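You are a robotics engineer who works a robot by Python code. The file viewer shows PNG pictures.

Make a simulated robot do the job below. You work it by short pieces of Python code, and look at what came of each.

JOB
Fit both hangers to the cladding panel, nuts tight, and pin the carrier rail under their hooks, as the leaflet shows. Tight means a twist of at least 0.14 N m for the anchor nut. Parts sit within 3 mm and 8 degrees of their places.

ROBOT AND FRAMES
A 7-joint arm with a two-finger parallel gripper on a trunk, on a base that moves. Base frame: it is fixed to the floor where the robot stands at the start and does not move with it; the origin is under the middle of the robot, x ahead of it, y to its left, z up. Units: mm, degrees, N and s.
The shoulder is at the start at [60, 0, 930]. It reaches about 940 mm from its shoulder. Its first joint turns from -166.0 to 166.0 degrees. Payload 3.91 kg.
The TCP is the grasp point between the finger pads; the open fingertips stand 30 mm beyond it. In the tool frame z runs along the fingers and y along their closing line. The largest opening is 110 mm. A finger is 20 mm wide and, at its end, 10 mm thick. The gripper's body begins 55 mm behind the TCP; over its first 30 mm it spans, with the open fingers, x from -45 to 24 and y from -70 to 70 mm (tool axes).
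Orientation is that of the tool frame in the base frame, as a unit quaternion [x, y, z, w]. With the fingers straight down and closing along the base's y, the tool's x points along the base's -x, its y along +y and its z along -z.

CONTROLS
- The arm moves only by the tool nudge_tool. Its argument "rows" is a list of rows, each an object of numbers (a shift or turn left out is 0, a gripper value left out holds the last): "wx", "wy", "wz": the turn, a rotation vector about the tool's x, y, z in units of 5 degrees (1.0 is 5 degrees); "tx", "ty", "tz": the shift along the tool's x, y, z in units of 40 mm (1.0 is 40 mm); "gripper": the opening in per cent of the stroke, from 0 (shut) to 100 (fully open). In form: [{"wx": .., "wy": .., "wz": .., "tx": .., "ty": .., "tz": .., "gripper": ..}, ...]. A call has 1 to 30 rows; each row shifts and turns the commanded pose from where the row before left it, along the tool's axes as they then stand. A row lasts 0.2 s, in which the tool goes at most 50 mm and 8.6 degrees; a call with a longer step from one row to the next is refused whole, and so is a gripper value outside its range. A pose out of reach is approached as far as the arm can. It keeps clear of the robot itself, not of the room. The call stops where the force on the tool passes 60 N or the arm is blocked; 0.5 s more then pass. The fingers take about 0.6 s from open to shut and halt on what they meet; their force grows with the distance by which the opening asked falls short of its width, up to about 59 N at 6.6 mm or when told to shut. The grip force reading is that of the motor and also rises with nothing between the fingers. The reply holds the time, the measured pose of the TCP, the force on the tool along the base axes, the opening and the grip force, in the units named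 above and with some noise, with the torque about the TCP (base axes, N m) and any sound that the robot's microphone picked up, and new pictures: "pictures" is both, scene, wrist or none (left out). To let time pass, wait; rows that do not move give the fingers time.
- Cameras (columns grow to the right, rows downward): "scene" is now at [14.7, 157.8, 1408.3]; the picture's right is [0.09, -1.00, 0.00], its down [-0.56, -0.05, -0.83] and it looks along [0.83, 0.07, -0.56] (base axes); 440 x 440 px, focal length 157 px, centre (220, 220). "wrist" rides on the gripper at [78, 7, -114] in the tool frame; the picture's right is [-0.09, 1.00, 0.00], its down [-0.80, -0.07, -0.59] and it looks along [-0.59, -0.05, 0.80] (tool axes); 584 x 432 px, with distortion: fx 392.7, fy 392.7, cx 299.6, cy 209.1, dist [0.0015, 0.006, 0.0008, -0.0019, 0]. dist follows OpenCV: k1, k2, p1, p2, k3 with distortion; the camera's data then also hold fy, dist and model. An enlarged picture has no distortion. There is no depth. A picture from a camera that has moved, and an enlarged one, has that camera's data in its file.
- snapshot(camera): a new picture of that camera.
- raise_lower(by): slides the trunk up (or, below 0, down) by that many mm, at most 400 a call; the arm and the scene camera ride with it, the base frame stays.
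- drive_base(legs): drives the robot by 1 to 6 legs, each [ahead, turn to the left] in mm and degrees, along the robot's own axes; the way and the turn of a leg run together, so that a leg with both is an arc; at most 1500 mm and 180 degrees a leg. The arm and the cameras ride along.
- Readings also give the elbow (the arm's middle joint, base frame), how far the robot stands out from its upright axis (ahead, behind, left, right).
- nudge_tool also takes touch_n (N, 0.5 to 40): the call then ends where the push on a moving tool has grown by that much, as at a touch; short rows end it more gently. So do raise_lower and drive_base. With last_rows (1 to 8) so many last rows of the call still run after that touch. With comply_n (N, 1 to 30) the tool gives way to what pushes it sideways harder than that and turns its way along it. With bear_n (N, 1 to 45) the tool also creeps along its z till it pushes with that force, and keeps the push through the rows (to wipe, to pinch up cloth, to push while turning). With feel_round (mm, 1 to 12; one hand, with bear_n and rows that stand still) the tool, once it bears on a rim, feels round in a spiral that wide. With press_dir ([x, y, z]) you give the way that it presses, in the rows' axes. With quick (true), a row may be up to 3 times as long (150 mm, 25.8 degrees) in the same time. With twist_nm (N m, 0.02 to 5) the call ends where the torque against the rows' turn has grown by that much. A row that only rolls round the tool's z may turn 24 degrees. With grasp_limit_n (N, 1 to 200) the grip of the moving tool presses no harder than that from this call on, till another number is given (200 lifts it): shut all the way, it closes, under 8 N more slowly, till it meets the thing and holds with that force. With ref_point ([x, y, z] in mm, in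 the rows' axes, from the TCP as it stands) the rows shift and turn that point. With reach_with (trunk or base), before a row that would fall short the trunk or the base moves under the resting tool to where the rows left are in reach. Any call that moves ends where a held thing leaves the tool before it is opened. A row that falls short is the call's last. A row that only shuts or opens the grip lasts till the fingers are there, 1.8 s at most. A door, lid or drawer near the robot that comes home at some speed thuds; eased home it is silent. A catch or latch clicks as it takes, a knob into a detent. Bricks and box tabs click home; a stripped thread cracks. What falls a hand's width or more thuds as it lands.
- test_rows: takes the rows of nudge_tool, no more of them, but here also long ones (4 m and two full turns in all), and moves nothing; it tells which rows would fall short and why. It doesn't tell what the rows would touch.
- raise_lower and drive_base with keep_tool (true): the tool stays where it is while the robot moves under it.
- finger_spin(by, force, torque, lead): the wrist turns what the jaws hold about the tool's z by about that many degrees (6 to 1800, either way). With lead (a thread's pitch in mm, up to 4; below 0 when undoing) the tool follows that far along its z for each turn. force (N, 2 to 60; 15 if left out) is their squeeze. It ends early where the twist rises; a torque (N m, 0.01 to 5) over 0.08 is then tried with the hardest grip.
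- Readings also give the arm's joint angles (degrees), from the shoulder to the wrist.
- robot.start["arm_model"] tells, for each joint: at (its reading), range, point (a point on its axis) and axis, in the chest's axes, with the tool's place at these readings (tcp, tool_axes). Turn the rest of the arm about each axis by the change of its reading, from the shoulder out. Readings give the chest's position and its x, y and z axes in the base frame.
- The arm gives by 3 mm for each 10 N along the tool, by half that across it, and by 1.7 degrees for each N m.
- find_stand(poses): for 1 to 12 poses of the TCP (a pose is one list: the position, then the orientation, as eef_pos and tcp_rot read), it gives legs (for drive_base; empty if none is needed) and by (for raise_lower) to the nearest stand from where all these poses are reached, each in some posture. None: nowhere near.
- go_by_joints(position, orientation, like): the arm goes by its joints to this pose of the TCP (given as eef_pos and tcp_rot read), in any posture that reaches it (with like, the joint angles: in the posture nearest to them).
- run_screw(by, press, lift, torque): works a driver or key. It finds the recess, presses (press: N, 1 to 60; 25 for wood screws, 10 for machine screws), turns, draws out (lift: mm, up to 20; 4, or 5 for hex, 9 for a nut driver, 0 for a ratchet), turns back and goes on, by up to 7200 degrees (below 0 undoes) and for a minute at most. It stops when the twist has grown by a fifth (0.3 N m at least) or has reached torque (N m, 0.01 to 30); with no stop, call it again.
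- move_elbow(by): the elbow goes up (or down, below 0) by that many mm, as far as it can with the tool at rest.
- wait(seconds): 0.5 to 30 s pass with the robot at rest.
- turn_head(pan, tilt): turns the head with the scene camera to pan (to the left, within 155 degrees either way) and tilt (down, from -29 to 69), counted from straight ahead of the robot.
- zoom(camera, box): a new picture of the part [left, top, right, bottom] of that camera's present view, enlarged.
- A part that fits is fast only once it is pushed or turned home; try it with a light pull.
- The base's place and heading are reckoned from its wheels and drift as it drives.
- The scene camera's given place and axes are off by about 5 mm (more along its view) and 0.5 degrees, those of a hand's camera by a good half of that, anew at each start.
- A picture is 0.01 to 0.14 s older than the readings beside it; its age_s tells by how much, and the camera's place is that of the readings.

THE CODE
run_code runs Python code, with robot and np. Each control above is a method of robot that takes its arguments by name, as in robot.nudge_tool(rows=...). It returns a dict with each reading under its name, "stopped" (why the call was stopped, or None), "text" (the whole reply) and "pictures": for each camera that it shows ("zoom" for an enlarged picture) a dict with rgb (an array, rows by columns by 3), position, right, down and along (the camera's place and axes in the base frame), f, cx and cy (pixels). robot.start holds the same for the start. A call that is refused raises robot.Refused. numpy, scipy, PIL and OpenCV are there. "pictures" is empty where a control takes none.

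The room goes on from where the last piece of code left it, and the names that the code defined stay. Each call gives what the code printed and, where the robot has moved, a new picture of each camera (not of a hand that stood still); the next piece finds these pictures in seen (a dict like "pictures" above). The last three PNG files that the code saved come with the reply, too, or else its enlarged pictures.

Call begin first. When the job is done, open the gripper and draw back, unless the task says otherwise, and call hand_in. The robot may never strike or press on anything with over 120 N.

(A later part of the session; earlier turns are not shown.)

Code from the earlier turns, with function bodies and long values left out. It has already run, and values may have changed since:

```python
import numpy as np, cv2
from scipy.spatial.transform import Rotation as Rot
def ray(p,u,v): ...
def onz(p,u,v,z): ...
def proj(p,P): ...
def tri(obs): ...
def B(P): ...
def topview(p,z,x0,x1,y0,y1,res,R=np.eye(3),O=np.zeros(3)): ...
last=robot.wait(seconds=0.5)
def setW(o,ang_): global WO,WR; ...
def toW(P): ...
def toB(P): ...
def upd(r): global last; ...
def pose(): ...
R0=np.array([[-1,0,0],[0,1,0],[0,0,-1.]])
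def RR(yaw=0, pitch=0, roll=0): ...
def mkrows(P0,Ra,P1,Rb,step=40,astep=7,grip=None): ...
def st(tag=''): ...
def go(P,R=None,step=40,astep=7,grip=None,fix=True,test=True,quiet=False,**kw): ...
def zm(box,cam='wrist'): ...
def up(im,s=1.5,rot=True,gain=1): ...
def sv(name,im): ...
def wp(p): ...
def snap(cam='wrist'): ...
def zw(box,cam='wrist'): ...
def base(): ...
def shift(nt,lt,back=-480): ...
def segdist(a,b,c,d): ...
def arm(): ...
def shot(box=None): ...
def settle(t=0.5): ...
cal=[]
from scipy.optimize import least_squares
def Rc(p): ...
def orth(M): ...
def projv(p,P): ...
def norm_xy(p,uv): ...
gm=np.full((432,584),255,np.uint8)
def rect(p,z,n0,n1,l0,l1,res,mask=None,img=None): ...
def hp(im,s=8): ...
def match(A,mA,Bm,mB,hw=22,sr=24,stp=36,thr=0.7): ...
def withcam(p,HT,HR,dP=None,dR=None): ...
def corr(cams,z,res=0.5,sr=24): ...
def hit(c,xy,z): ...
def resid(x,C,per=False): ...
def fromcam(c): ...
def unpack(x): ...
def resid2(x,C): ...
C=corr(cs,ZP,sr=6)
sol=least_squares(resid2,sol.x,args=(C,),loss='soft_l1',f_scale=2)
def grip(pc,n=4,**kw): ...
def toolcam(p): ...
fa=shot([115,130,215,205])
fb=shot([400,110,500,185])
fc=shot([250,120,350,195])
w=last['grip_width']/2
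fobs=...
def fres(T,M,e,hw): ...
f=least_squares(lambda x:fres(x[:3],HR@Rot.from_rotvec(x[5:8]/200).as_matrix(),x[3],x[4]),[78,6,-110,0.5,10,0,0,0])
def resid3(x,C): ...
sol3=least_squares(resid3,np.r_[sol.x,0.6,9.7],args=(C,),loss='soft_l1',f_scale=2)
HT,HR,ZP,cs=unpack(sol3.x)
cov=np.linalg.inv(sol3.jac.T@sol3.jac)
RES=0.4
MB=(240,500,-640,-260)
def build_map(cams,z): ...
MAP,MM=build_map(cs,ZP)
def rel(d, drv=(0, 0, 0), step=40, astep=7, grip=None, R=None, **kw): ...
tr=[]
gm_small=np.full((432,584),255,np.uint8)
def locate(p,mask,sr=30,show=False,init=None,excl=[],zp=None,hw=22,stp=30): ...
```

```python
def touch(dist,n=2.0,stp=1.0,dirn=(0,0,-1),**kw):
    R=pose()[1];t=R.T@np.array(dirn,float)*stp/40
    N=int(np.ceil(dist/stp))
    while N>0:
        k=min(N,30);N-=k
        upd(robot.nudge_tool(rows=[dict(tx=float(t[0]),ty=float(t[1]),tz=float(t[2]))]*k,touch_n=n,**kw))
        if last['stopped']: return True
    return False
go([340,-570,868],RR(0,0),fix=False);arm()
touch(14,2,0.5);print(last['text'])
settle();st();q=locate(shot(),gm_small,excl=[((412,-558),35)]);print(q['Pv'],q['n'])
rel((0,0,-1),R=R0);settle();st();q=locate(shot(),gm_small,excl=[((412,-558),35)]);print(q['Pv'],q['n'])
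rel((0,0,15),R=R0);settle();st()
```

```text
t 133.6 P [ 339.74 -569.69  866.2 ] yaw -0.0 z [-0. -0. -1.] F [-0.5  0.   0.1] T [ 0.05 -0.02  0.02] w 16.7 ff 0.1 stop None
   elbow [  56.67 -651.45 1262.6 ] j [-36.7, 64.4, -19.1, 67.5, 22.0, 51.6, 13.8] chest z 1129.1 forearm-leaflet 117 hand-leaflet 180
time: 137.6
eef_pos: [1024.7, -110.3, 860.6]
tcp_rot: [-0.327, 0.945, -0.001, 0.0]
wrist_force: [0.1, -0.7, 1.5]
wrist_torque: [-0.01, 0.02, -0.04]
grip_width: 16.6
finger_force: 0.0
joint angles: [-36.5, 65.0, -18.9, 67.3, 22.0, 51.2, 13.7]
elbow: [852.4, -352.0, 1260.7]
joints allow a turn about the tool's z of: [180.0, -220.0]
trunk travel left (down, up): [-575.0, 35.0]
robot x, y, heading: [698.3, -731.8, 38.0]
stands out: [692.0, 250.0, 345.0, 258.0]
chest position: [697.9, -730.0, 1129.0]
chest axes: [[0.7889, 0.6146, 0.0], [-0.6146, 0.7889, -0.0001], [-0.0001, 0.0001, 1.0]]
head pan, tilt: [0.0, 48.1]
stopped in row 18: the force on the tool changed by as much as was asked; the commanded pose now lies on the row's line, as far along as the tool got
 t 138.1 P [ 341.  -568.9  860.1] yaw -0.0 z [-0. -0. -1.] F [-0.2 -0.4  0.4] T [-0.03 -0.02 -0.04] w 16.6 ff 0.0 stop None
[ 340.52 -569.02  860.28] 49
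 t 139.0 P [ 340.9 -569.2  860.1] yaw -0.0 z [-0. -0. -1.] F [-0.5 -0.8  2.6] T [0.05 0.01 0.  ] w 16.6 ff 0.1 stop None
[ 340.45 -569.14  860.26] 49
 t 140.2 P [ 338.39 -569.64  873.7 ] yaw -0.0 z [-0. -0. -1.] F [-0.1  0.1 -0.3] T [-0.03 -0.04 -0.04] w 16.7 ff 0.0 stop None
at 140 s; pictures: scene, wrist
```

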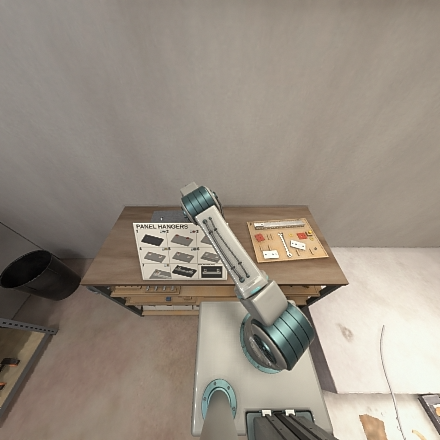

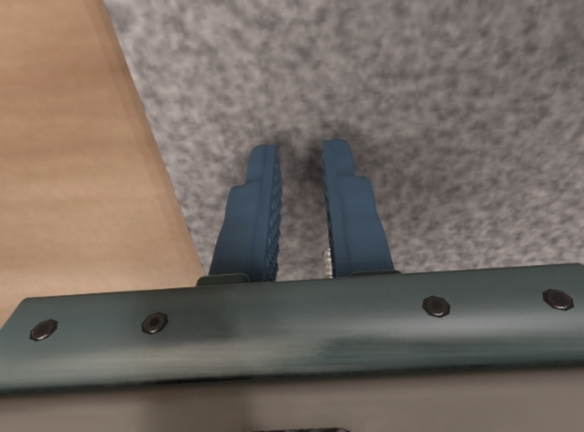

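```python
TIP=30.5
def zoomat(c,P,hw=40):
    u,v=projv(c,P);u=np.clip(u,hw,584-hw);v=np.clip(v,hw*0.74,432-hw*0.74)
    z=shot([u-hw,v-hw*0.74,u+hw,v+hw*0.74])
    for k in('position','right','down','along'): z[k]=c[k]
    return z
def grid(ims,nc=2,s=1.0):
    ims=[cv2.resize(np.ascontiguousarray(i[:430,:584] if i.shape[0]>=430 else np.pad(i,((0,430-i.shape[0]),(0,0),(0,0)))),None,fx=s,fy=s,interpolation=cv2.INTER_CUBIC) for i in ims]
    while len(ims)%nc: ims.append(np.zeros_like(ims[0]))
    return np.vstack([np.hstack(ims[i:i+nc]) for i in range(0,len(ims),nc)])
go([350,-570,900],RR(0,0),fix=False,grip=100)
zs=[]
for P,R in [([375,-562,895],RR(0,0)),([385,-580,895],RR(75,0)),([370,-550,900],RR(-70,0))]:
    go(P,R,fix=False);arm();settle();c=locate(shot(),gm,excl=[((412,-558),35)]);print(c['Pv'],c['n'],c['rms']);cs.append(c);zs.append(zoomat(c,[412,-559,842],48))
sv('a.png',grid([z['rgb'] for z in zs],3))
```

```text
t 141.1 P [ 350.89 -569.43  899.2 ] yaw -0.0 z [ 0.  0. -1.] F [-0.2  0.2 -0.6] T [ 0.   -0.03  0.  ] w 109.5 ff 0.0 stop None
 t 141.9 P [ 375.28 -562.54  895.  ] yaw -0.0 z [-0.  0. -1.] F [0.3 0.3 0.6] T [-0.03  0.02 -0.04] w 109.5 ff 0.0 stop None
   elbow [  68.89 -661.31 1244.4 ] j [-34.1, 67.3, -19.3, 55.3, 20.7, 60.3, 15.6] chest z 1130.0 forearm-leaflet 135 hand-leaflet 216
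[ 375.68 -563.08  895.47] 100 0.015380878914101004
 t 145.1 P [ 385.21 -579.51  895.8 ] yaw 75.2 z [-0. -0. -1.] F [ 0.5 -0.7  0. ] T [-0.01 -0.01 -0.01] w 109.5 ff 0.0 stop None
   elbow [  88.06 -702.11 1246.5 ] j [-25.8, 66.5, -3.8, 54.2, 3.8, 59.5, -53.2] chest z 1129.9 forearm-leaflet 143 hand-leaflet 225
[ 385.54 -579.25  895.98] 111 0.017288729693234473
 t 150.1 P [ 369.73 -548.24  900.7 ] yaw -70.2 z [-0. -0. -1.] F [0.3 1.2 0. ] T [0. 0. 0.] w 109.5 ff 0.1 stop None
   elbow [  53.22 -634.48 1232.  ] j [-40.7, 69.3, -32.2, 55.0, 33.8, 63.6, 81.5] chest z 1127.9 forearm-leaflet 128 hand-leaflet 210
[ 370.21 -549.43  900.21] 119 0.015451620677367828
at 151 s; pictures: scene, wrist, a.png
```

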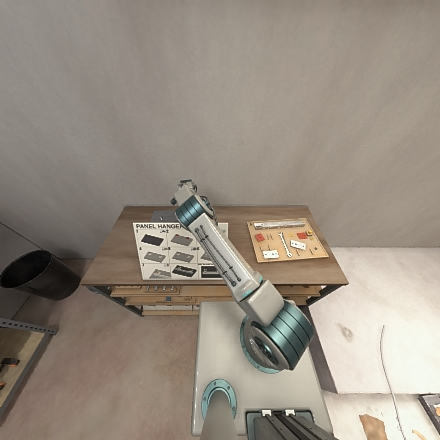

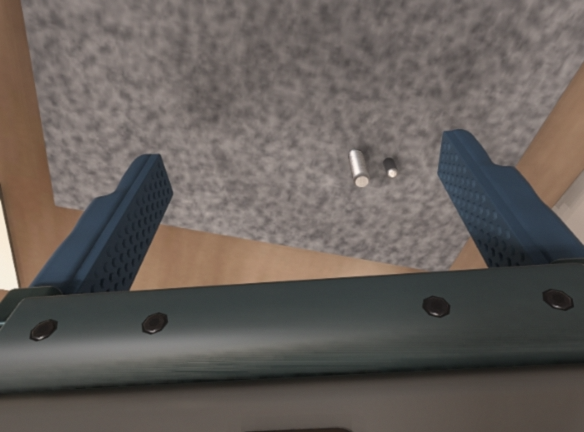

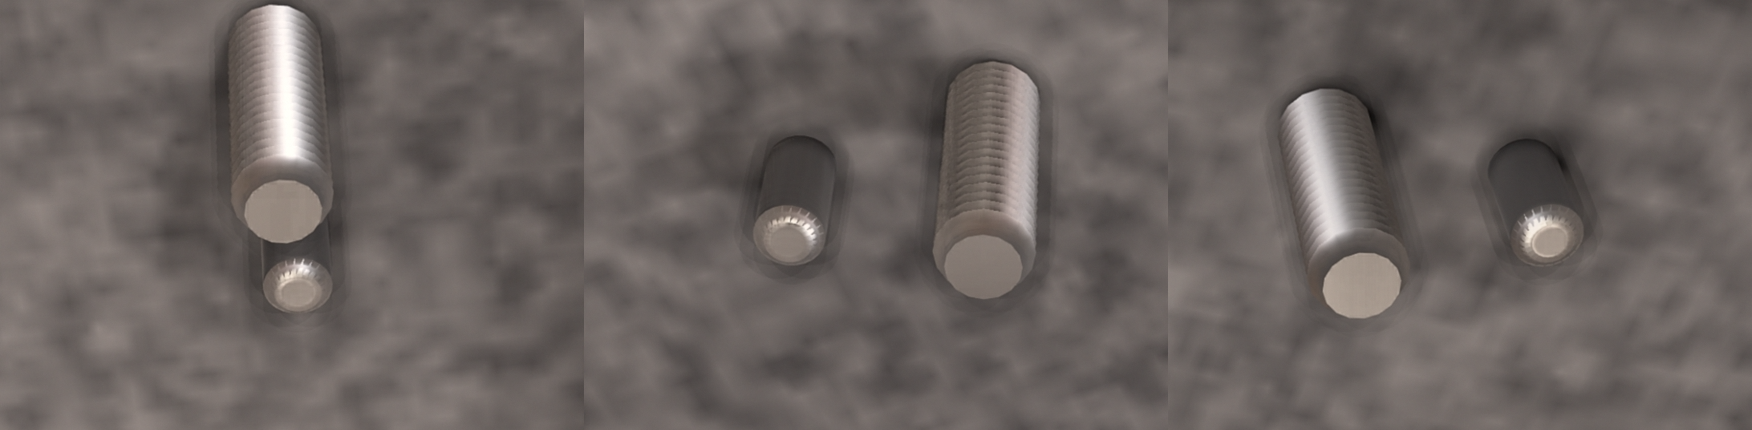

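```python
SR,e=tri([(zs[0],283,211.3),(zs[1],983.3-584,267),(zs[2],1361.7-1168,285.3)]);print(SR,e)
DR,e=tri([(zs[0],297,292),(zs[1],787.5-584,241.5),(zs[2],1549-1168,242)]);print(DR,e, np.linalg.norm((SR-DR)[:2]),np.degrees(np.arctan2(*(DR-SR)[[1,0]])))
print(np.linalg.norm(onz(zs[0],232,197,SR[2]-1.5)-onz(zs[0],333,195,SR[2]-1.5)),np.linalg.norm(onz(zs[0],263,285,DR[2]-1.5)-onz(zs[0],332,284,DR[2]-1.5)))
go([350,-570,1000],RR(0,0),fix=False)
go([340,-620,1150],RR(0,0),fix=False);arm()
go([230,-1000,1150],RR(0,0),fix=False);arm()
def vshot(box=None): return withcam(shot(box),HT,HR)
def avgcam(p):
    # mean of the two independent readings of the hand's pose
    q=dict(p);Pc,Rcm=fromcam(p);q['P']=0.6*p['P']+0.4*Pc;q['R']=orth(p['R']+Rcm);return withcam(q,HT,HR)
def look(): settle();return avgcam(shot())
tv=[]
for P,R in [([230,-1220,900],RR(0,0)),([250,-1200,900],RR(-70,0))]:
    if not tv: go([230,-1220,1000],R,fix=False)
    go(P,R,fix=False);arm();c=look();tv.append((c,zoomat(c,[278,-1225,806],90)))
sv('a.png',grid([t[1]['rgb'] for t in tv],2,1.5))
```

```text
[ 401.96 -559.53  855.18] [0.04, 0.17, 0.16]
[ 419.92 -559.07  842.  ] [0.05, 0.14, 0.18] 17.95925608000224 1.4675273329937089
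7.795652277982328 5.950229604703591
 t 153.3 P [ 348.06 -570.77  999.4 ] yaw 0.3 z [ 0.  0. -1.] F [-0.3 -0.5 -0.4] T [ 0.   -0.01 -0.02] w 109.5 ff 0.0 stop None
 t 154.5 P [ 340.5  -620.81 1152.  ] yaw -0.4 z [-0. -0. -1.] F [0.1 0.4 0.8] T [ 0.01 -0.02  0.  ] w 109.5 ff 0.1 stop None
   elbow [   7.06 -713.19 1384.7 ] j [-33.9, 42.3, -22.6, 61.2, 15.1, 79.4, 13.9] chest z 1128.8 forearm-leaflet 319 hand-leaflet 206
 t 157.0 P [ 232.19 -998.89 1147.2 ] yaw 0.1 z [ 0.  0. -1.] F [ 0.2 -0.5  0.1] T [-0.03  0.04  0.01] w 109.5 ff 0.1 stop None
   elbow [ -64.46 -855.67 1472.5 ] j [-7.3, 22.1, -31.1, 96.9, 12.7, 64.5, -27.9] chest z 1128.6 forearm-leaflet 384 hand-leaflet 263
 t 158.9 P [  230.24 -1220.81   999.  ] yaw 0.1 z [ 0.  0. -1.] F [-0.5 -0.1  0.4] T [ 0.01 -0.02 -0.02] w 109.5 ff 0.0 stop None
 t 160.0 P [  231.27 -1222.25   900.7 ] yaw 0.1 z [-0.  0. -1.] F [ 0.3  0.2 -0.7] T [ 0.    0.   -0.01] w 109.5 ff 0.2 stop None
   elbow [   60.17 -1001.46  1316.4 ] j [22.5, 55.5, -24.0, 83.1, 27.3, 47.4, -56.4] chest z 1131.7 forearm-leaflet 364 hand-leaflet 463
 t 163.0 P [  248.97 -1198.14   899.5 ] yaw -70.4 z [ 0. -0. -1.] F [-0.1  1.   0.6] T [-0.    0.01 -0.03] w 109.5 ff 0.1 stop None
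   elbow [  92.11 -949.23 1298.1 ] j [11.2, 59.8, -38.8, 82.9, 43.0, 52.5, 7.4] chest z 1129.0 forearm-leaflet 313 hand-leaflet 442
at 163 s; pictures: scene, wrist, a.png
```

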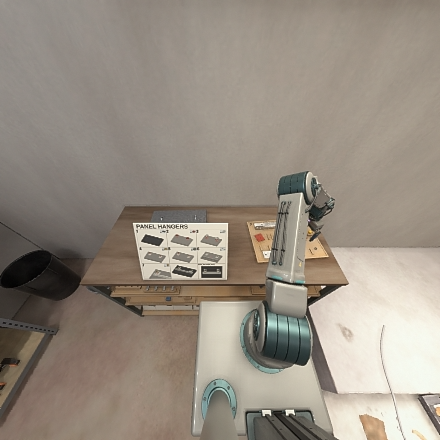

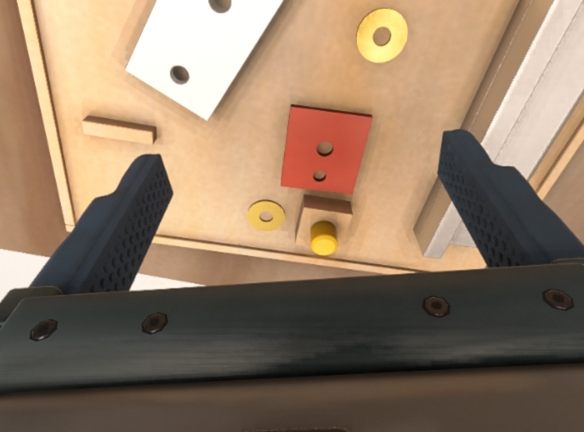

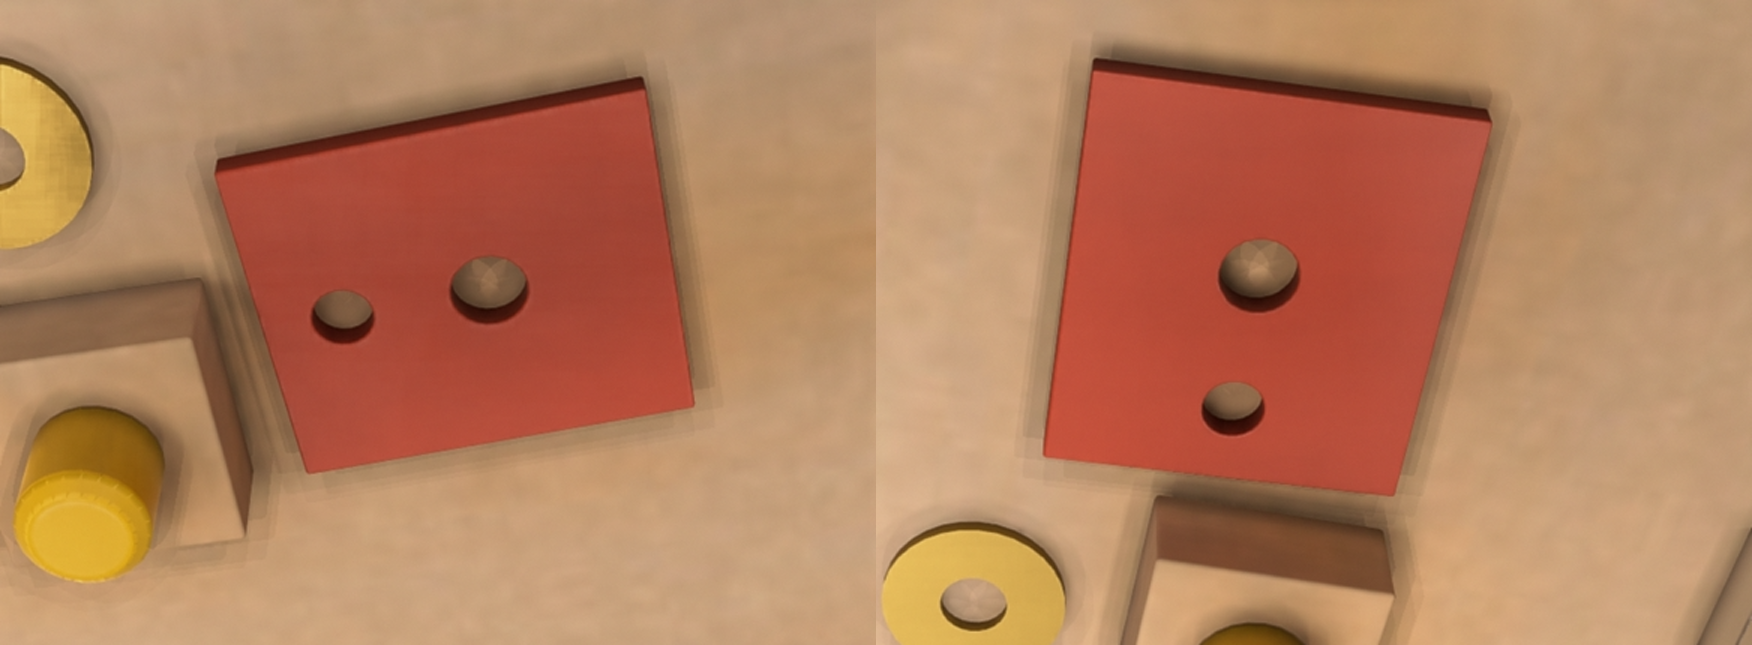

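```python
a,b=tv[0][1],tv[1][1]
def T2(a,b,pa,pb,s=1.5,off=876): return tri([(a,pa[0]/s,pa[1]/s),(b,(pb[0]-off)/s,pb[1]/s)])
pts={}
for nm,pa,pb in [('big',(489.5,289.5),(1259,276)),('small',(343.5,317),(1233,408.5)),('c1',(216,173),(1044,457)),('c2',(309,474),(1395,495)),('c3',(694,406),(1491,122)),('c4',(646,90),(1093,71)),('pintop',(82,537),None)]:
    if pb: P,e=T2(a,b,pa,pb);pts[nm]=P;print(nm,P,e)
for i,j in [('c1','c2'),('c2','c3'),('c3','c4'),('c4','c1'),('big','small')]: print(i,j,np.linalg.norm(pts[i]-pts[j]),np.degrees(np.arctan2(*(pts[j]-pts[i])[[1,0]])))
z=pts['big'][2]
print('dia',np.linalg.norm(onz(a,450/1.5,290/1.5,z)-onz(a,529/1.5,288/1.5,z)),np.linalg.norm(onz(a,311.5/1.5,317/1.5,z)-onz(a,375.5/1.5,317/1.5,z)))
padR=pts
tl=[]
go([230,-1100,950],RR(0,0),fix=False)
for P,R in [([215,-965,900],RR(15,0)),([250,-990,900],RR(80,0))]:
    go(P,R,fix=False);arm();c=look();tl.append((c,zoomat(c,[256,-954,815],90)))
sv('a.png',grid([t[1]['rgb'] for t in tl],2,1.5))
```

```text
big [  268.94 -1217.52   812.15] [0.43, 0.43]
small [  271.15 -1235.37   812.25] [0.46, 0.46]
c1 [  250.66 -1247.87   812.24] [0.38, 0.38]
c2 [  294.3  -1242.43   812.14] [0.45, 0.45]
c3 [  287.93 -1193.08   812.29] [0.49, 0.49]
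c4 [  244.47 -1198.38   812.5 ] [0.43, 0.43]
c1 c2 43.97902793825477 7.11140776792415
c2 c3 49.758199049169214 97.36236510214539
c3 c4 43.77396340818126 -173.04684139984766
c4 c1 49.879061733541214 -82.8744211205867
big small 17.98938536070513 -82.94784285960483
dia 9.484769173607505 7.758158087691998
 t 166.0 P [  230.96 -1100.23   950.6 ] yaw 0.1 z [-0.   -0.01 -1.  ] F [ 0.4 -0.3 -0.7] T [0.01 0.01 0.  ] w 109.5 ff 0.0 stop None
 t 167.3 P [ 216.45 -964.24  901.3 ] yaw 15.0 z [ 0.  0. -1.] F [ 0.6  0.1 -0.1] T [-0.02 -0.02  0.  ] w 109.5 ff 0.2 stop None
   elbow [  36.11 -856.42 1391.6 ] j [-1.9, 41.4, -18.9, 112.5, 25.7, 30.2, -50.5] chest z 1131.0 forearm-leaflet 210 hand-leaflet 207
 t 170.2 P [ 248.76 -990.3   899.2 ] yaw 80.1 z [ 0.  0. -1.] F [0.5 0.1 0.7] T [-0.02 -0.03 -0.01] w 109.5 ff 0.0 stop None
   elbow [  42.11 -919.94 1379.  ] j [12.2, 43.5, -3.8, 104.5, 5.1, 32.2, -99.7] chest z 1127.9 forearm-leaflet 242 hand-leaflet 242
at 171 s; pictures: scene, wrist, a.png
```

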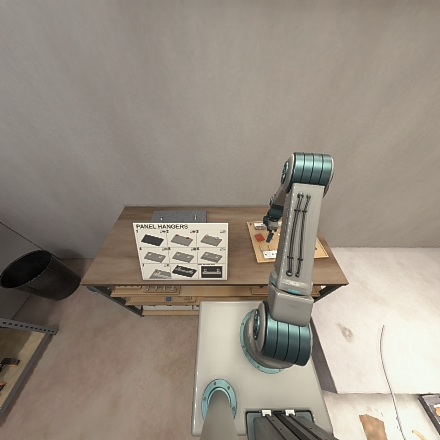

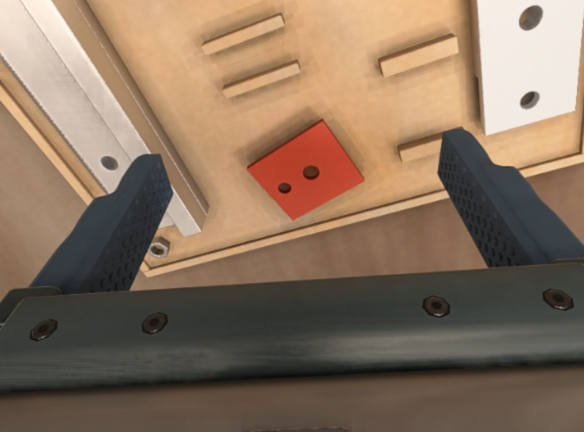

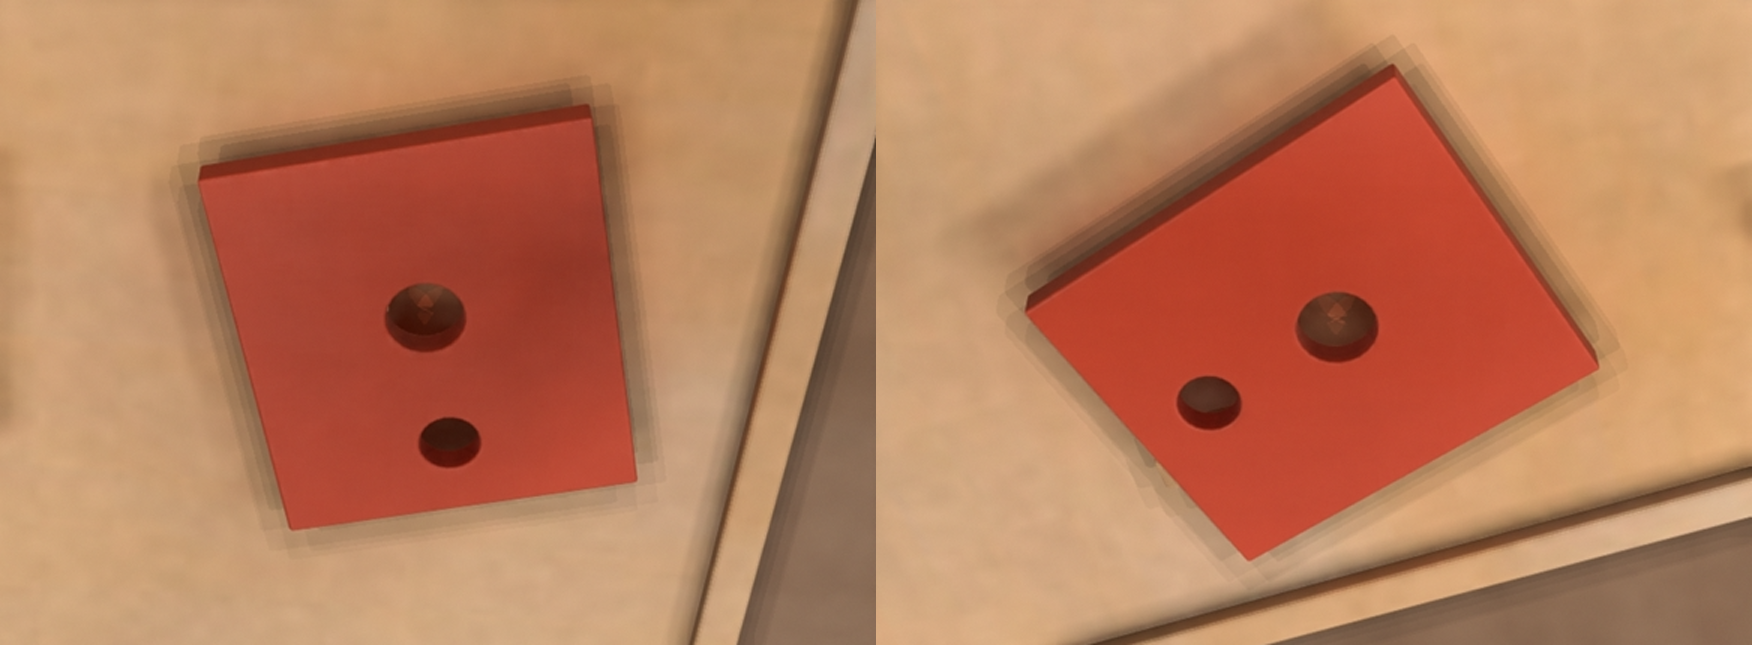

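```python
a,b=tl[0][1],tl[1][1]
pts={}
for nm,pa,pb in [('big',(425.5,318),(1337,327.5)),('small',(450,443),(1209,403.5)),('c1',(291,531),(1025,312)),('c2',(637,482),(1249,561)),('c3',(592,118),(1599,367)),('c4',(199,182),(1397,78))]:
    P,e=T2(a,b,pa,pb);pts[nm]=P;print(nm,P,e)
for i,j in [('c1','c2'),('c2','c3'),('c3','c4'),('c4','c1'),('big','small')]: print(i,j,np.linalg.norm(pts[i]-pts[j]),np.degrees(np.arctan2(*(pts[j]-pts[i])[[1,0]])))
padL=pts
c=tl[1][0]
print(onz(c,150,270,812),onz(c,584,150,812),onz(c,161,246,815))
```

```text
big [ 252.31 -956.11  819.86] [0.26, 0.26]
small [ 269.31 -949.99  819.99] [0.28, 0.28]
c1 [ 286.07 -967.26  819.9 ] [0.24, 0.24]
c2 [ 271.06 -926.11  820.16] [0.2, 0.2]
c3 [ 224.27 -942.84  819.64] [0.16, 0.16]
c4 [ 238.98 -984.09  820.05] [0.17, 0.17]
c1 c2 43.799071598114715 110.03738845510016
c2 c3 49.697414848409714 -160.3310355032446
c3 c4 43.791281407443634 -70.37131530200236
c4 c1 50.007284978014 19.659743359360984
big small 18.067467670380655 19.82357380579725
[ 380.85 -903.14  812.  ] [ 102.26 -926.1   812.  ] [ 361.17 -923.85  815.  ]
at 171 s; pictures: none, as the robot has not moved
```

```python
def pc(mm): return mm/1.1
ctr=np.mean([padR[k] for k in('c1','c2','c3','c4')],0);yawR=-82.9
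go([250,-1050,960],RR(0,0),fix=False,grip=pc(54))
go([ctr[0],ctr[1],900],RR(yawR,0),fix=False)
go([ctr[0],ctr[1],850],RR(yawR,0),step=15);arm()
c=look();z=zoomat(c,[ctr[0],ctr[1],815],130);sv('a.png',z['rgb'])
```

```text
t 173.4 P [  250.75 -1049.38   959.1 ] yaw 0.1 z [ 0. -0. -1.] F [-0.1  1.1  0.1] T [0.03 0.03 0.02] w 53.6 ff 0.1 stop None
 t 176.3 P [  267.15 -1219.18   899.  ] yaw -83.2 z [ 0.  0. -1.] F [-0.8 -0.2  0. ] T [0.01 0.01 0.01] w 53.6 ff 0.0 stop None
 t 178.5 P [  268.59 -1221.72   850.9 ] yaw -83.1 z [ 0.  0. -1.] F [-1.  -0.1  0.3] T [-0.    0.01 -0.02] w 53.6 ff 0.1 stop None
   elbow [ 104.98 -971.19 1241.4 ] j [14.2, 68.5, -38.7, 73.5, 46.4, 53.7, 20.5] chest z 1128.6 forearm-leaflet 285 hand-leaflet 470
at 179 s; pictures: scene, wrist, a.png
```

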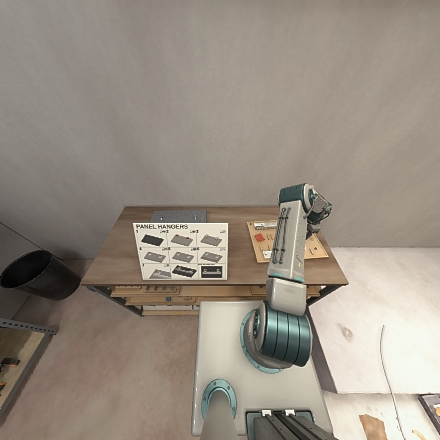

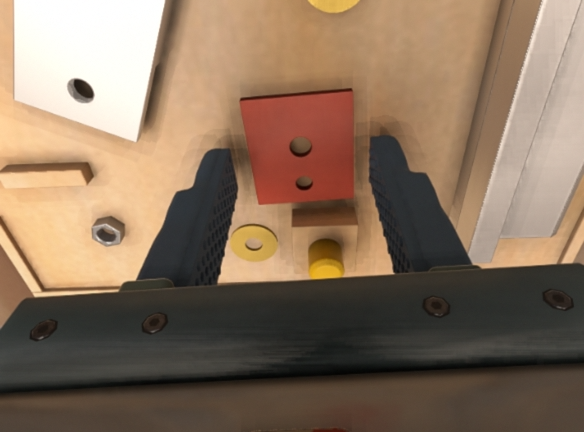

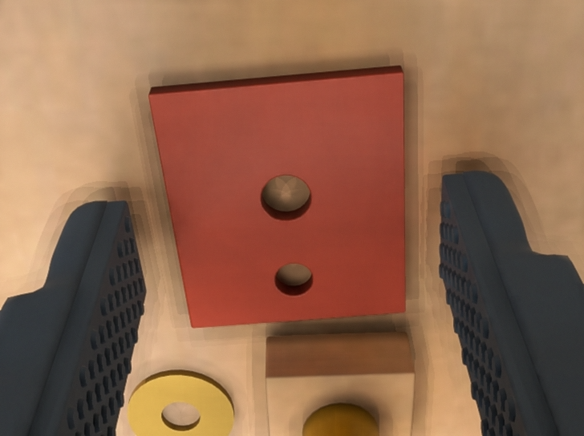

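```python
print(onz(z,286,197,812.2),onz(z,294,279,812.2))
rel((0,0,-7),step=7);print(touch(10,2,0.5));settle();st()
grip(0,6,grasp_limit_n=25);st()
rel((0,0,12),step=6);settle();st()
hz=toolcam(shot([205,85,405,233]));sv('a.png',up(hz['rgb'],2,False))
```

```text
[  268.35 -1217.43   812.2 ] [  270.61 -1235.49   812.2 ]
True
 t 182.8 P [  267.53 -1219.35   838.7 ] yaw -83.0 z [ 0. -0. -1.] F [-0.1  0.1  0.2] T [-0.    0.03 -0.01] w 53.6 ff 0.2 stop None
 t 184.8 P [  267.51 -1219.85   837.8 ] yaw -83.1 z [-0. -0. -1.] F [-0.1  0.   0.5] T [ 0.01 -0.01 -0.01] w 43.5 ff 22.7 stop None
 t 186.0 P [  269.07 -1220.95   851.9 ] yaw -83.1 z [-0. -0. -1.] F [ 0.1 -0.3  0. ] T [-0.02 -0.01  0.02] w 43.5 ff 23.3 stop None
at 186 s; pictures: scene, wrist, a.png
```

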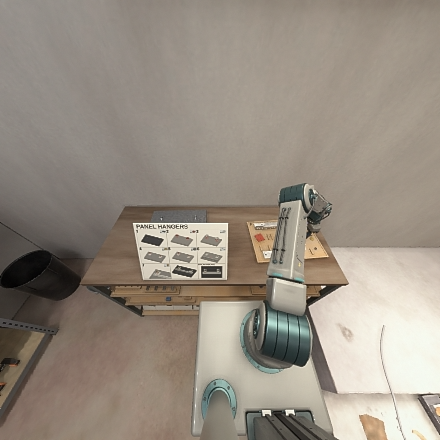

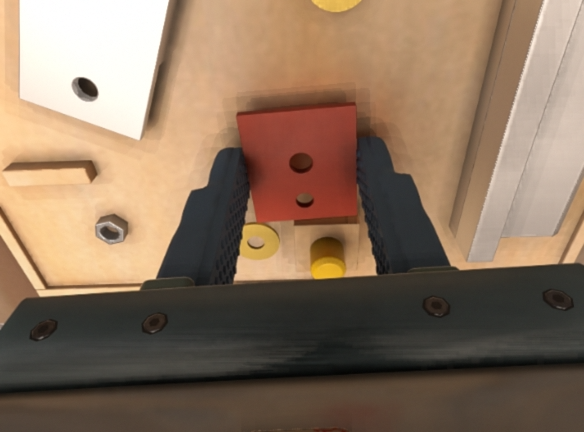

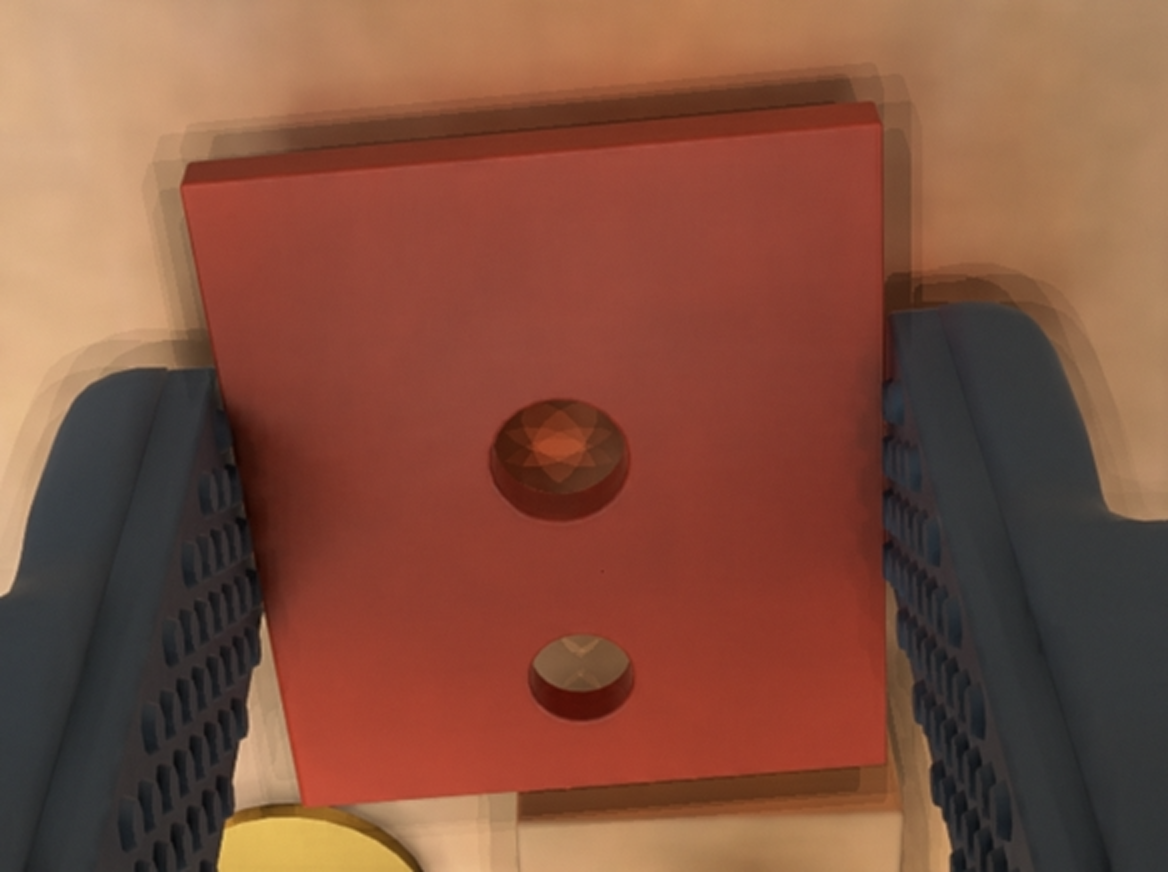

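```python
def pnp(cam,model,uv,s=2,zprior=None):
    model=np.array(model,float);uv=(np.array(uv,float)+0.5)/s-0.5
    def T(x): return R0@Rot.from_rotvec(x[3:],degrees=True).as_matrix(),x[:3]
    def f(x):
        Rm,t=T(x);r=(projv(cam,model@Rm.T+t)-uv).ravel()
        return r if zprior is None else np.r_[r,(t[2]-zprior[0])/zprior[1]*0.5]
    s_=least_squares(f,[0,0,27,0,0,0]);print('in tool',s_.x,'res',np.abs(s_.fun).max().round(2));return T(s_.x)
PADM=[(-22,22,0),(-22,-22,0),(28,-22,0),(28,22,0),(0,0,0),(18,0,0)]
HR_,Ht_=pnp(hz,PADM,[(882,122),(181,186),(304,807),(887,763),(559.5,460),(581.5,678)])
YAWP=1.47
def held_mask(model_box,w):
    m=np.full((432,584),255,np.uint8);tc=toolcam(cal[0]);pts=[]
    if model_box is not None:
        (x0,x1),(y0,y1),(z0,z1)=model_box
        q=np.array([[x,y,z] for x in(x0,x1) for y in(y0,y1) for z in(z0,z1)])@HR_.T+Ht_
        cv2.fillConvexPoly(m,cv2.convexHull(projv(tc,q).astype(np.int32)),0)
    for sg in(-1,1):
        q=np.array([[x,sg*(w/2+y),z] for x in(-12,12) for y,z in((-1,32),(12,32),(-1,-50),(22,-50),(18,10))])
        cv2.fillConvexPoly(m,cv2.convexHull(projv(tc,q).astype(np.int32)),0)
    cv2.fillPoly(m,[np.array([[0,288],[584,252],[584,432],[0,432]])],0)
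    return cv2.erode(m,np.ones((9,9),np.uint8))
def tool_for(Ppart,yaw):
    Rp=Rot.from_euler('z',yaw,degrees=True).as_matrix();Rt=Rp@HR_.T;return np.array(Ppart,float)-Rt@Ht_,Rt
EX=[((412,-559),30),((406,-335),30)]
def where(box,**kw):
    settle();p=shot();c=locate(p,held_mask(box,last['grip_width']),excl=EX,**kw)
    c['Ppart']=c['Pv']+c['Rv']@Ht_;c['Rpart']=c['Rv']@HR_;return c
def servo(Ppart,yaw,box,tol=0.35,atol=0.35,maxit=5,**kw):
    Pt,Rt=tool_for(Ppart,yaw)
    for i in range(maxit+1):
        c=where(box);e=np.array(Ppart,float)-c['Ppart'];rv=Rot.from_matrix(Rt@c['Rv'].T).as_rotvec(degrees=True)
        ok=np.linalg.norm(e[:2])<tol and abs(e[2])<1.0 and np.linalg.norm(rv)<atol
        if ok or i==maxit: break
        if not rel(Pt-c['Pv'],rv,R=c['Rv'],step=10,astep=3,**kw): st('STOP');break
    print('servo it',i,'part',c['Ppart'],'err',e,'rot',rv,'n',c['n'],'F',WR.T@np.array(last['mean force']) if 'mean force' in last else '');return c
PADBOX=((-24,30),(-24,24),(-4,1))
rel((0,0,60))
go([250,-1050,1150],RR(-30,0),fix=False)
go([330,-640,1150],RR(0,0),fix=False);arm()
Pt,Rt=tool_for([SR[0],SR[1],SR[2]+20],YAWP)
go(Pt+[-20,0,90],Rt,fix=False);arm()
go(Pt,Rt,fix=False,step=20);arm()
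c=servo([SR[0],SR[1],SR[2]+3+3],YAWP,PADBOX)
z=zoomat(c,SR,80);sv('a.png',z['rgb'])
```

```text
in tool [ 1.97 -0.02 27.23 -0.19 -0.25  0.28] res 0.57
 t 188.8 P [  250.64 -1055.02  1147.5 ] yaw -29.8 z [-0. -0. -1.] F [ 0.4  0.6 -0.4] T [-0.02  0.02 -0.01] w 43.5 ff 23.1 stop None
 t 191.4 P [ 331.13 -634.81 1152.5 ] yaw -0.3 z [ 0.    0.01 -1.  ] F [ 0.7  0.4 -0.6] T [-0.01 -0.02  0.01] w 43.5 ff 23.0 stop None
   elbow [ -11.29 -709.18 1399.8 ] j [-36.4, 40.1, -27.6, 66.4, 18.2, 77.3, 10.5] chest z 1128.8 forearm-leaflet 324 hand-leaflet 198
 t 192.8 P [ 383.4  -562.57  989.7 ] yaw 1.3 z [-0.01 -0.   -1.  ] F [ 0.3 -0.7  0.1] T [ 0.01 -0.03 -0.02] w 43.5 ff 23.4 stop None
   elbow [  60.07 -668.63 1276.  ] j [-34.4, 62.2, -22.5, 50.0, 20.9, 71.3, 14.9] chest z 1128.9 forearm-leaflet 193 hand-leaflet 224
 t 194.2 P [ 402.6  -559.35  903.2 ] yaw 1.2 z [ 0.    0.01 -1.  ] F [-0.1  0.3  0.9] T [ 0.01 -0.01  0.  ] w 43.5 ff 23.4 stop None
   elbow [  80.92 -666.71 1210.1 ] j [-32.8, 72.6, -22.8, 43.0, 23.9, 67.4, 14.7] chest z 1130.8 forearm-leaflet 127 hand-leaflet 242
servo it 5 part [ 401.96 -559.82  861.41] err [ 0.01  0.29 -0.23] rot [-0.12 -0.19 -0.02] n 56 F [-0.36  0.21 -0.46]
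at 200 s; pictures: scene, wrist, a.png
```

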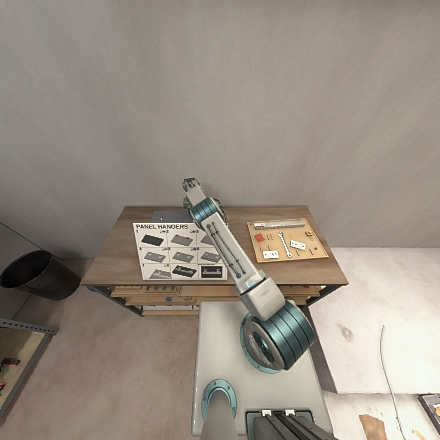

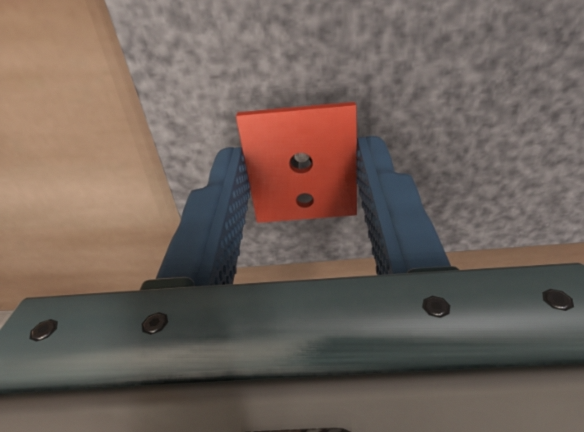

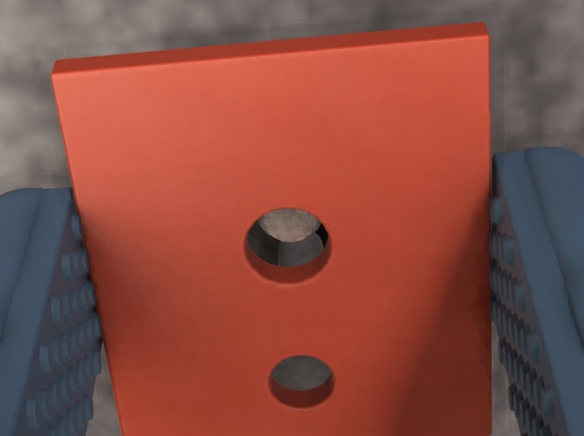

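```python
def lower(xy,ztarget,box,n=2.5,stp=0.7,yaw=None,gain=1.0):
    # guarded move of the held part toward (xy,ztarget), the sideways error taken out on the way
    c=where(box);d=np.r_[gain*(np.array(xy)-c['Ppart'][:2]),ztarget-c['Ppart'][2]]
    rv=np.zeros(3) if yaw is None else Rot.from_matrix(tool_for([0,0,0],yaw)[1]@c['Rv'].T).as_rotvec(degrees=True)
    ok=rel(d,rv,R=c['Rv'],step=stp,touch_n=n)
    c=where(box);print('lower',ok,'part',c['Ppart'],'exy',c['Ppart'][:2]-xy,'rot',Rot.from_matrix(c['Rpart']).as_rotvec(degrees=True),'F',(WR.T@np.array(last['mean force'])).round(1));return ok,c
for zt in (853,847,838,831):
    ok,c=lower(SR[:2],zt,PADBOX,yaw=YAWP)
    if not ok: break
arm();z=zoomat(c,[SR[0]+4,SR[1],835],100);sv('a.png',z['rgb'])
```

```text
lower True part [ 402.85 -559.94  852.8 ] exy [ 0.89 -0.41] rot [-0.37 -0.27  1.49] F [ 0.1 -0.1  0.1]
lower True part [ 401.68 -560.15  845.95] exy [-0.29 -0.62] rot [ 0.06 -0.27  1.49] F [ 0.2  0.1 -0.3]
lower False part [ 401.73 -560.18  843.84] exy [-0.23 -0.65] rot [0.12 0.08 1.5 ] F [ 2.   0.6 -0.8]
   elbow [  88.72 -669.41 1187.9 ] j [-32.0, 76.0, -22.0, 41.0, 23.9, 66.1, 14.8] chest z 1130.7 forearm-leaflet 105 hand-leaflet 246
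at 210 s; pictures: scene, wrist, a.png
```

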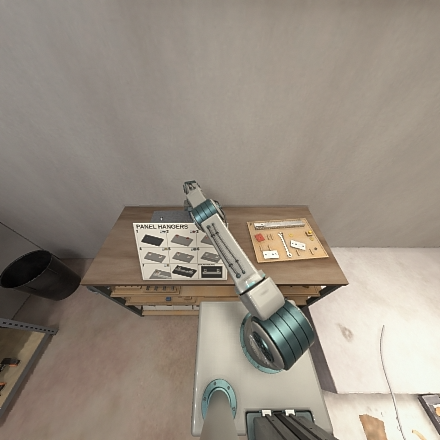

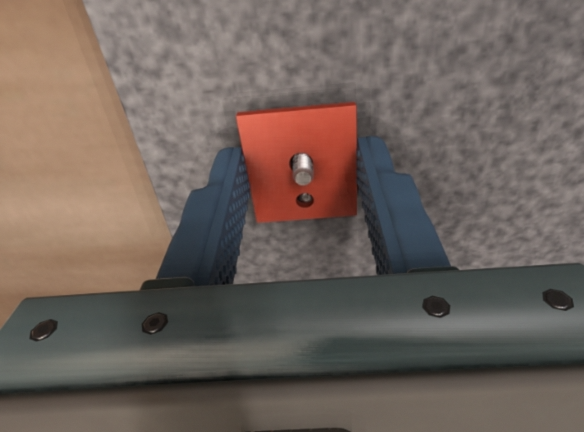

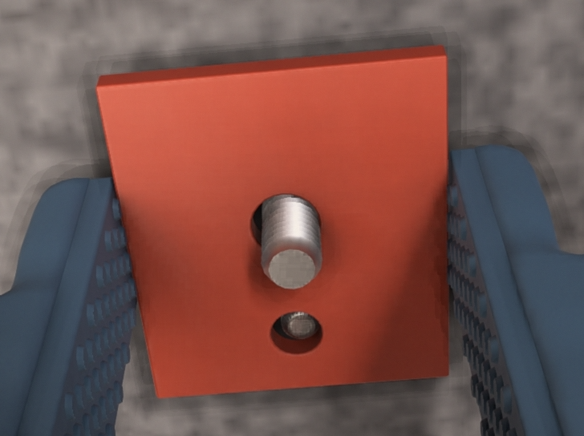

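```python
for zt in (838,831):
    ok,c=lower(SR[:2]+[0.2,0.1],zt,PADBOX,n=5,yaw=YAWP)
    if not ok: break
arm();z=zoomat(c,[SR[0]+4,SR[1],835],100);sv('a.png',z['rgb'])
```

```text
lower True part [ 401.92 -559.34  837.61] exy [-0.24  0.1 ] rot [0.1  0.24 1.5 ] F [ 0.6  0.3 -0.6]
lower True part [ 401.82 -558.78  833.04] exy [-0.35  0.65] rot [-0.13 -0.22  1.51] F [0.2 0.1 4.2]
   elbow [  87.12 -666.76 1178.  ] j [-32.1, 77.4, -22.0, 40.1, 23.7, 65.4, 15.3] chest z 1130.8 forearm-leaflet 94 hand-leaflet 244
at 216 s; pictures: scene, wrist, a.png
```

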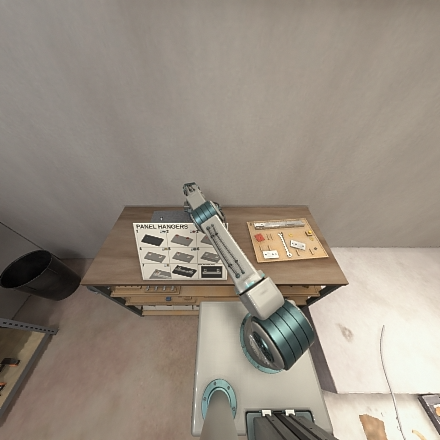

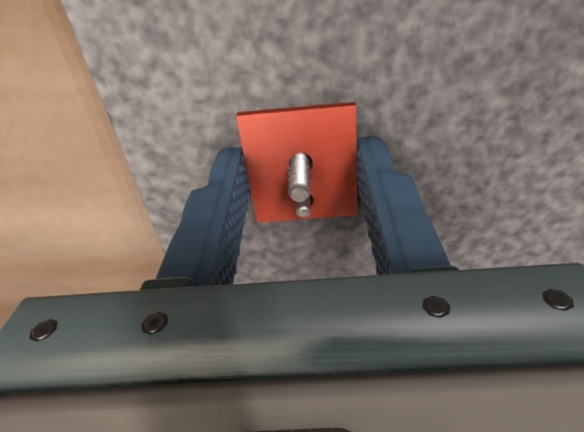

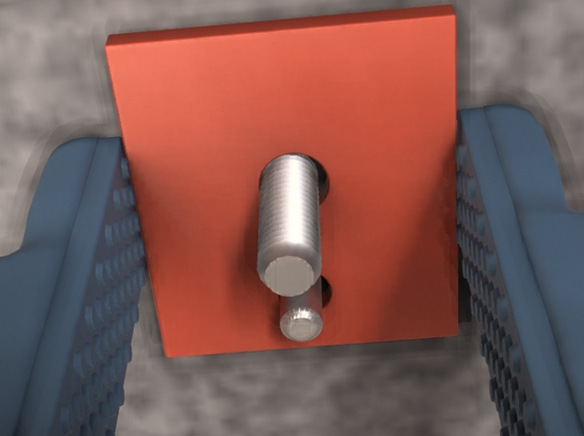

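```python
rel((0,0,1),R=c['Rv']);grip(pc(56),4)
r=upd(robot.turn_head(pan=5,tilt=40));zz=robot.zoom(camera='scene',box=[150,170,290,310])['pictures']['zoom'];sv('a.png',up(zz['rgb'],1.5,False))
rel((0,0,45),R=c['Rv'],step=15);st();arm()
settle();c=locate(shot(),held_mask(None,56),excl=[((405,-559),45)]);z=zoomat(c,[SR[0]+4,SR[1],835],80);sv('b.png',z['rgb'])
```

```text
t 219.6 P [ 403.14 -559.64  905.1 ] yaw 1.2 z [ 0.  0. -1.] F [ 0.1  0.  -0.7] T [-0.02 -0.02 -0.02] w 56.7 ff 0.0 stop None
   elbow [  81.07 -669.12 1210.1 ] j [-32.5, 72.3, -22.0, 43.1, 22.9, 67.4, 14.9] chest z 1130.7 forearm-leaflet 128 hand-leaflet 243
at 220 s; pictures: scene, wrist, a.png, b.png
```

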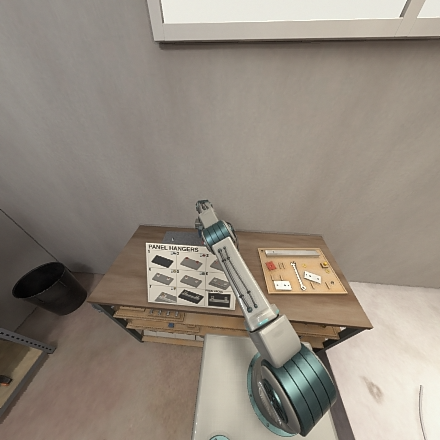

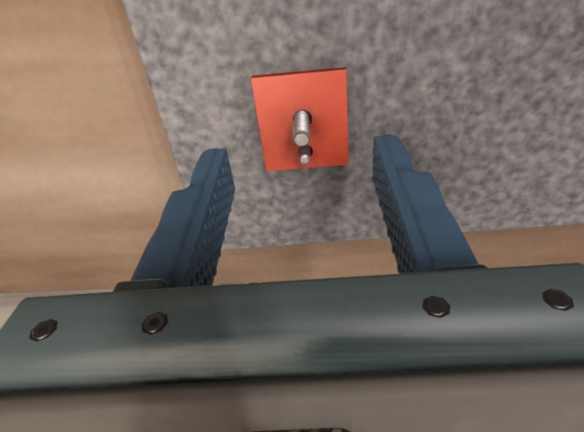

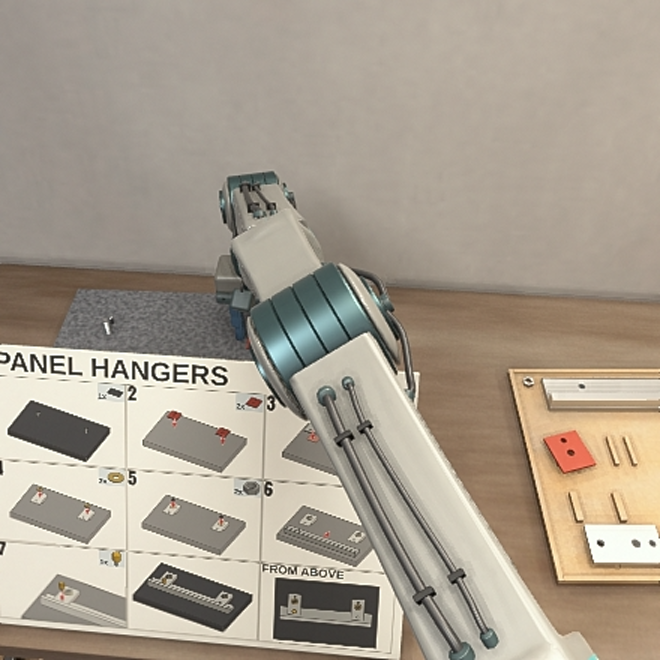

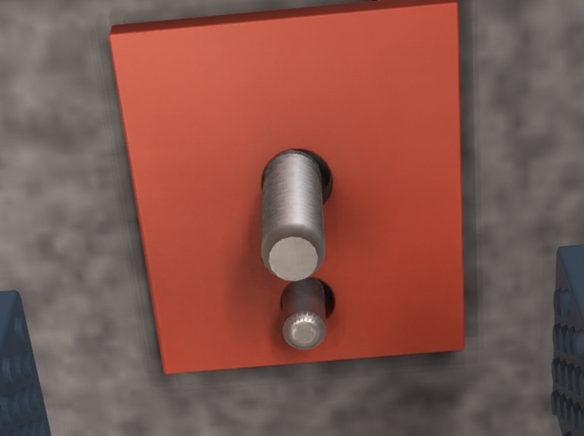

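```python
def leave_panel():
    P,R=pose();go([min(P[0],385),P[1],1000],R,fix=False,quiet=True);go([330,P[1]-20,1160],RR(0,0),fix=False,quiet=True)
leave_panel()
upd(robot.raise_lower(by=28));print(last['trunk travel left (down, up)'])
go([230,-980,1150],RR(10,0),fix=False,quiet=True)
ctr=np.mean([padL[k] for k in('c1','c2','c3','c4')],0)
go([ctr[0],ctr[1],900],RR(19.8,0),fix=False,grip=pc(53),quiet=True)
go([ctr[0],ctr[1],858],RR(19.8,0),step=15);arm()
c=look();z=zoomat(c,[ctr[0],ctr[1],822],130);sv('a.png',z['rgb'])
print(projv(z,[padL['big'],padL['small']]))
```

```text
[-603.0, 7.0]
 t 230.3 P [ 253.93 -953.65  858.9 ] yaw 19.9 z [ 0.01 -0.   -1.  ] F [-0.2 -0.4  0. ] T [-0.02 -0.04  0.  ] w 53.5 ff 0.0 stop None
   elbow [  84.85 -862.72 1360.8 ] j [-0.7, 52.8, -15.3, 103.6, 27.6, 27.0, -53.6] chest z 1158.5 forearm-leaflet 193 hand-leaflet 210
[[290.69 198.35]
 [298.76 279.27]]
at 231 s; pictures: scene, wrist, a.png
```

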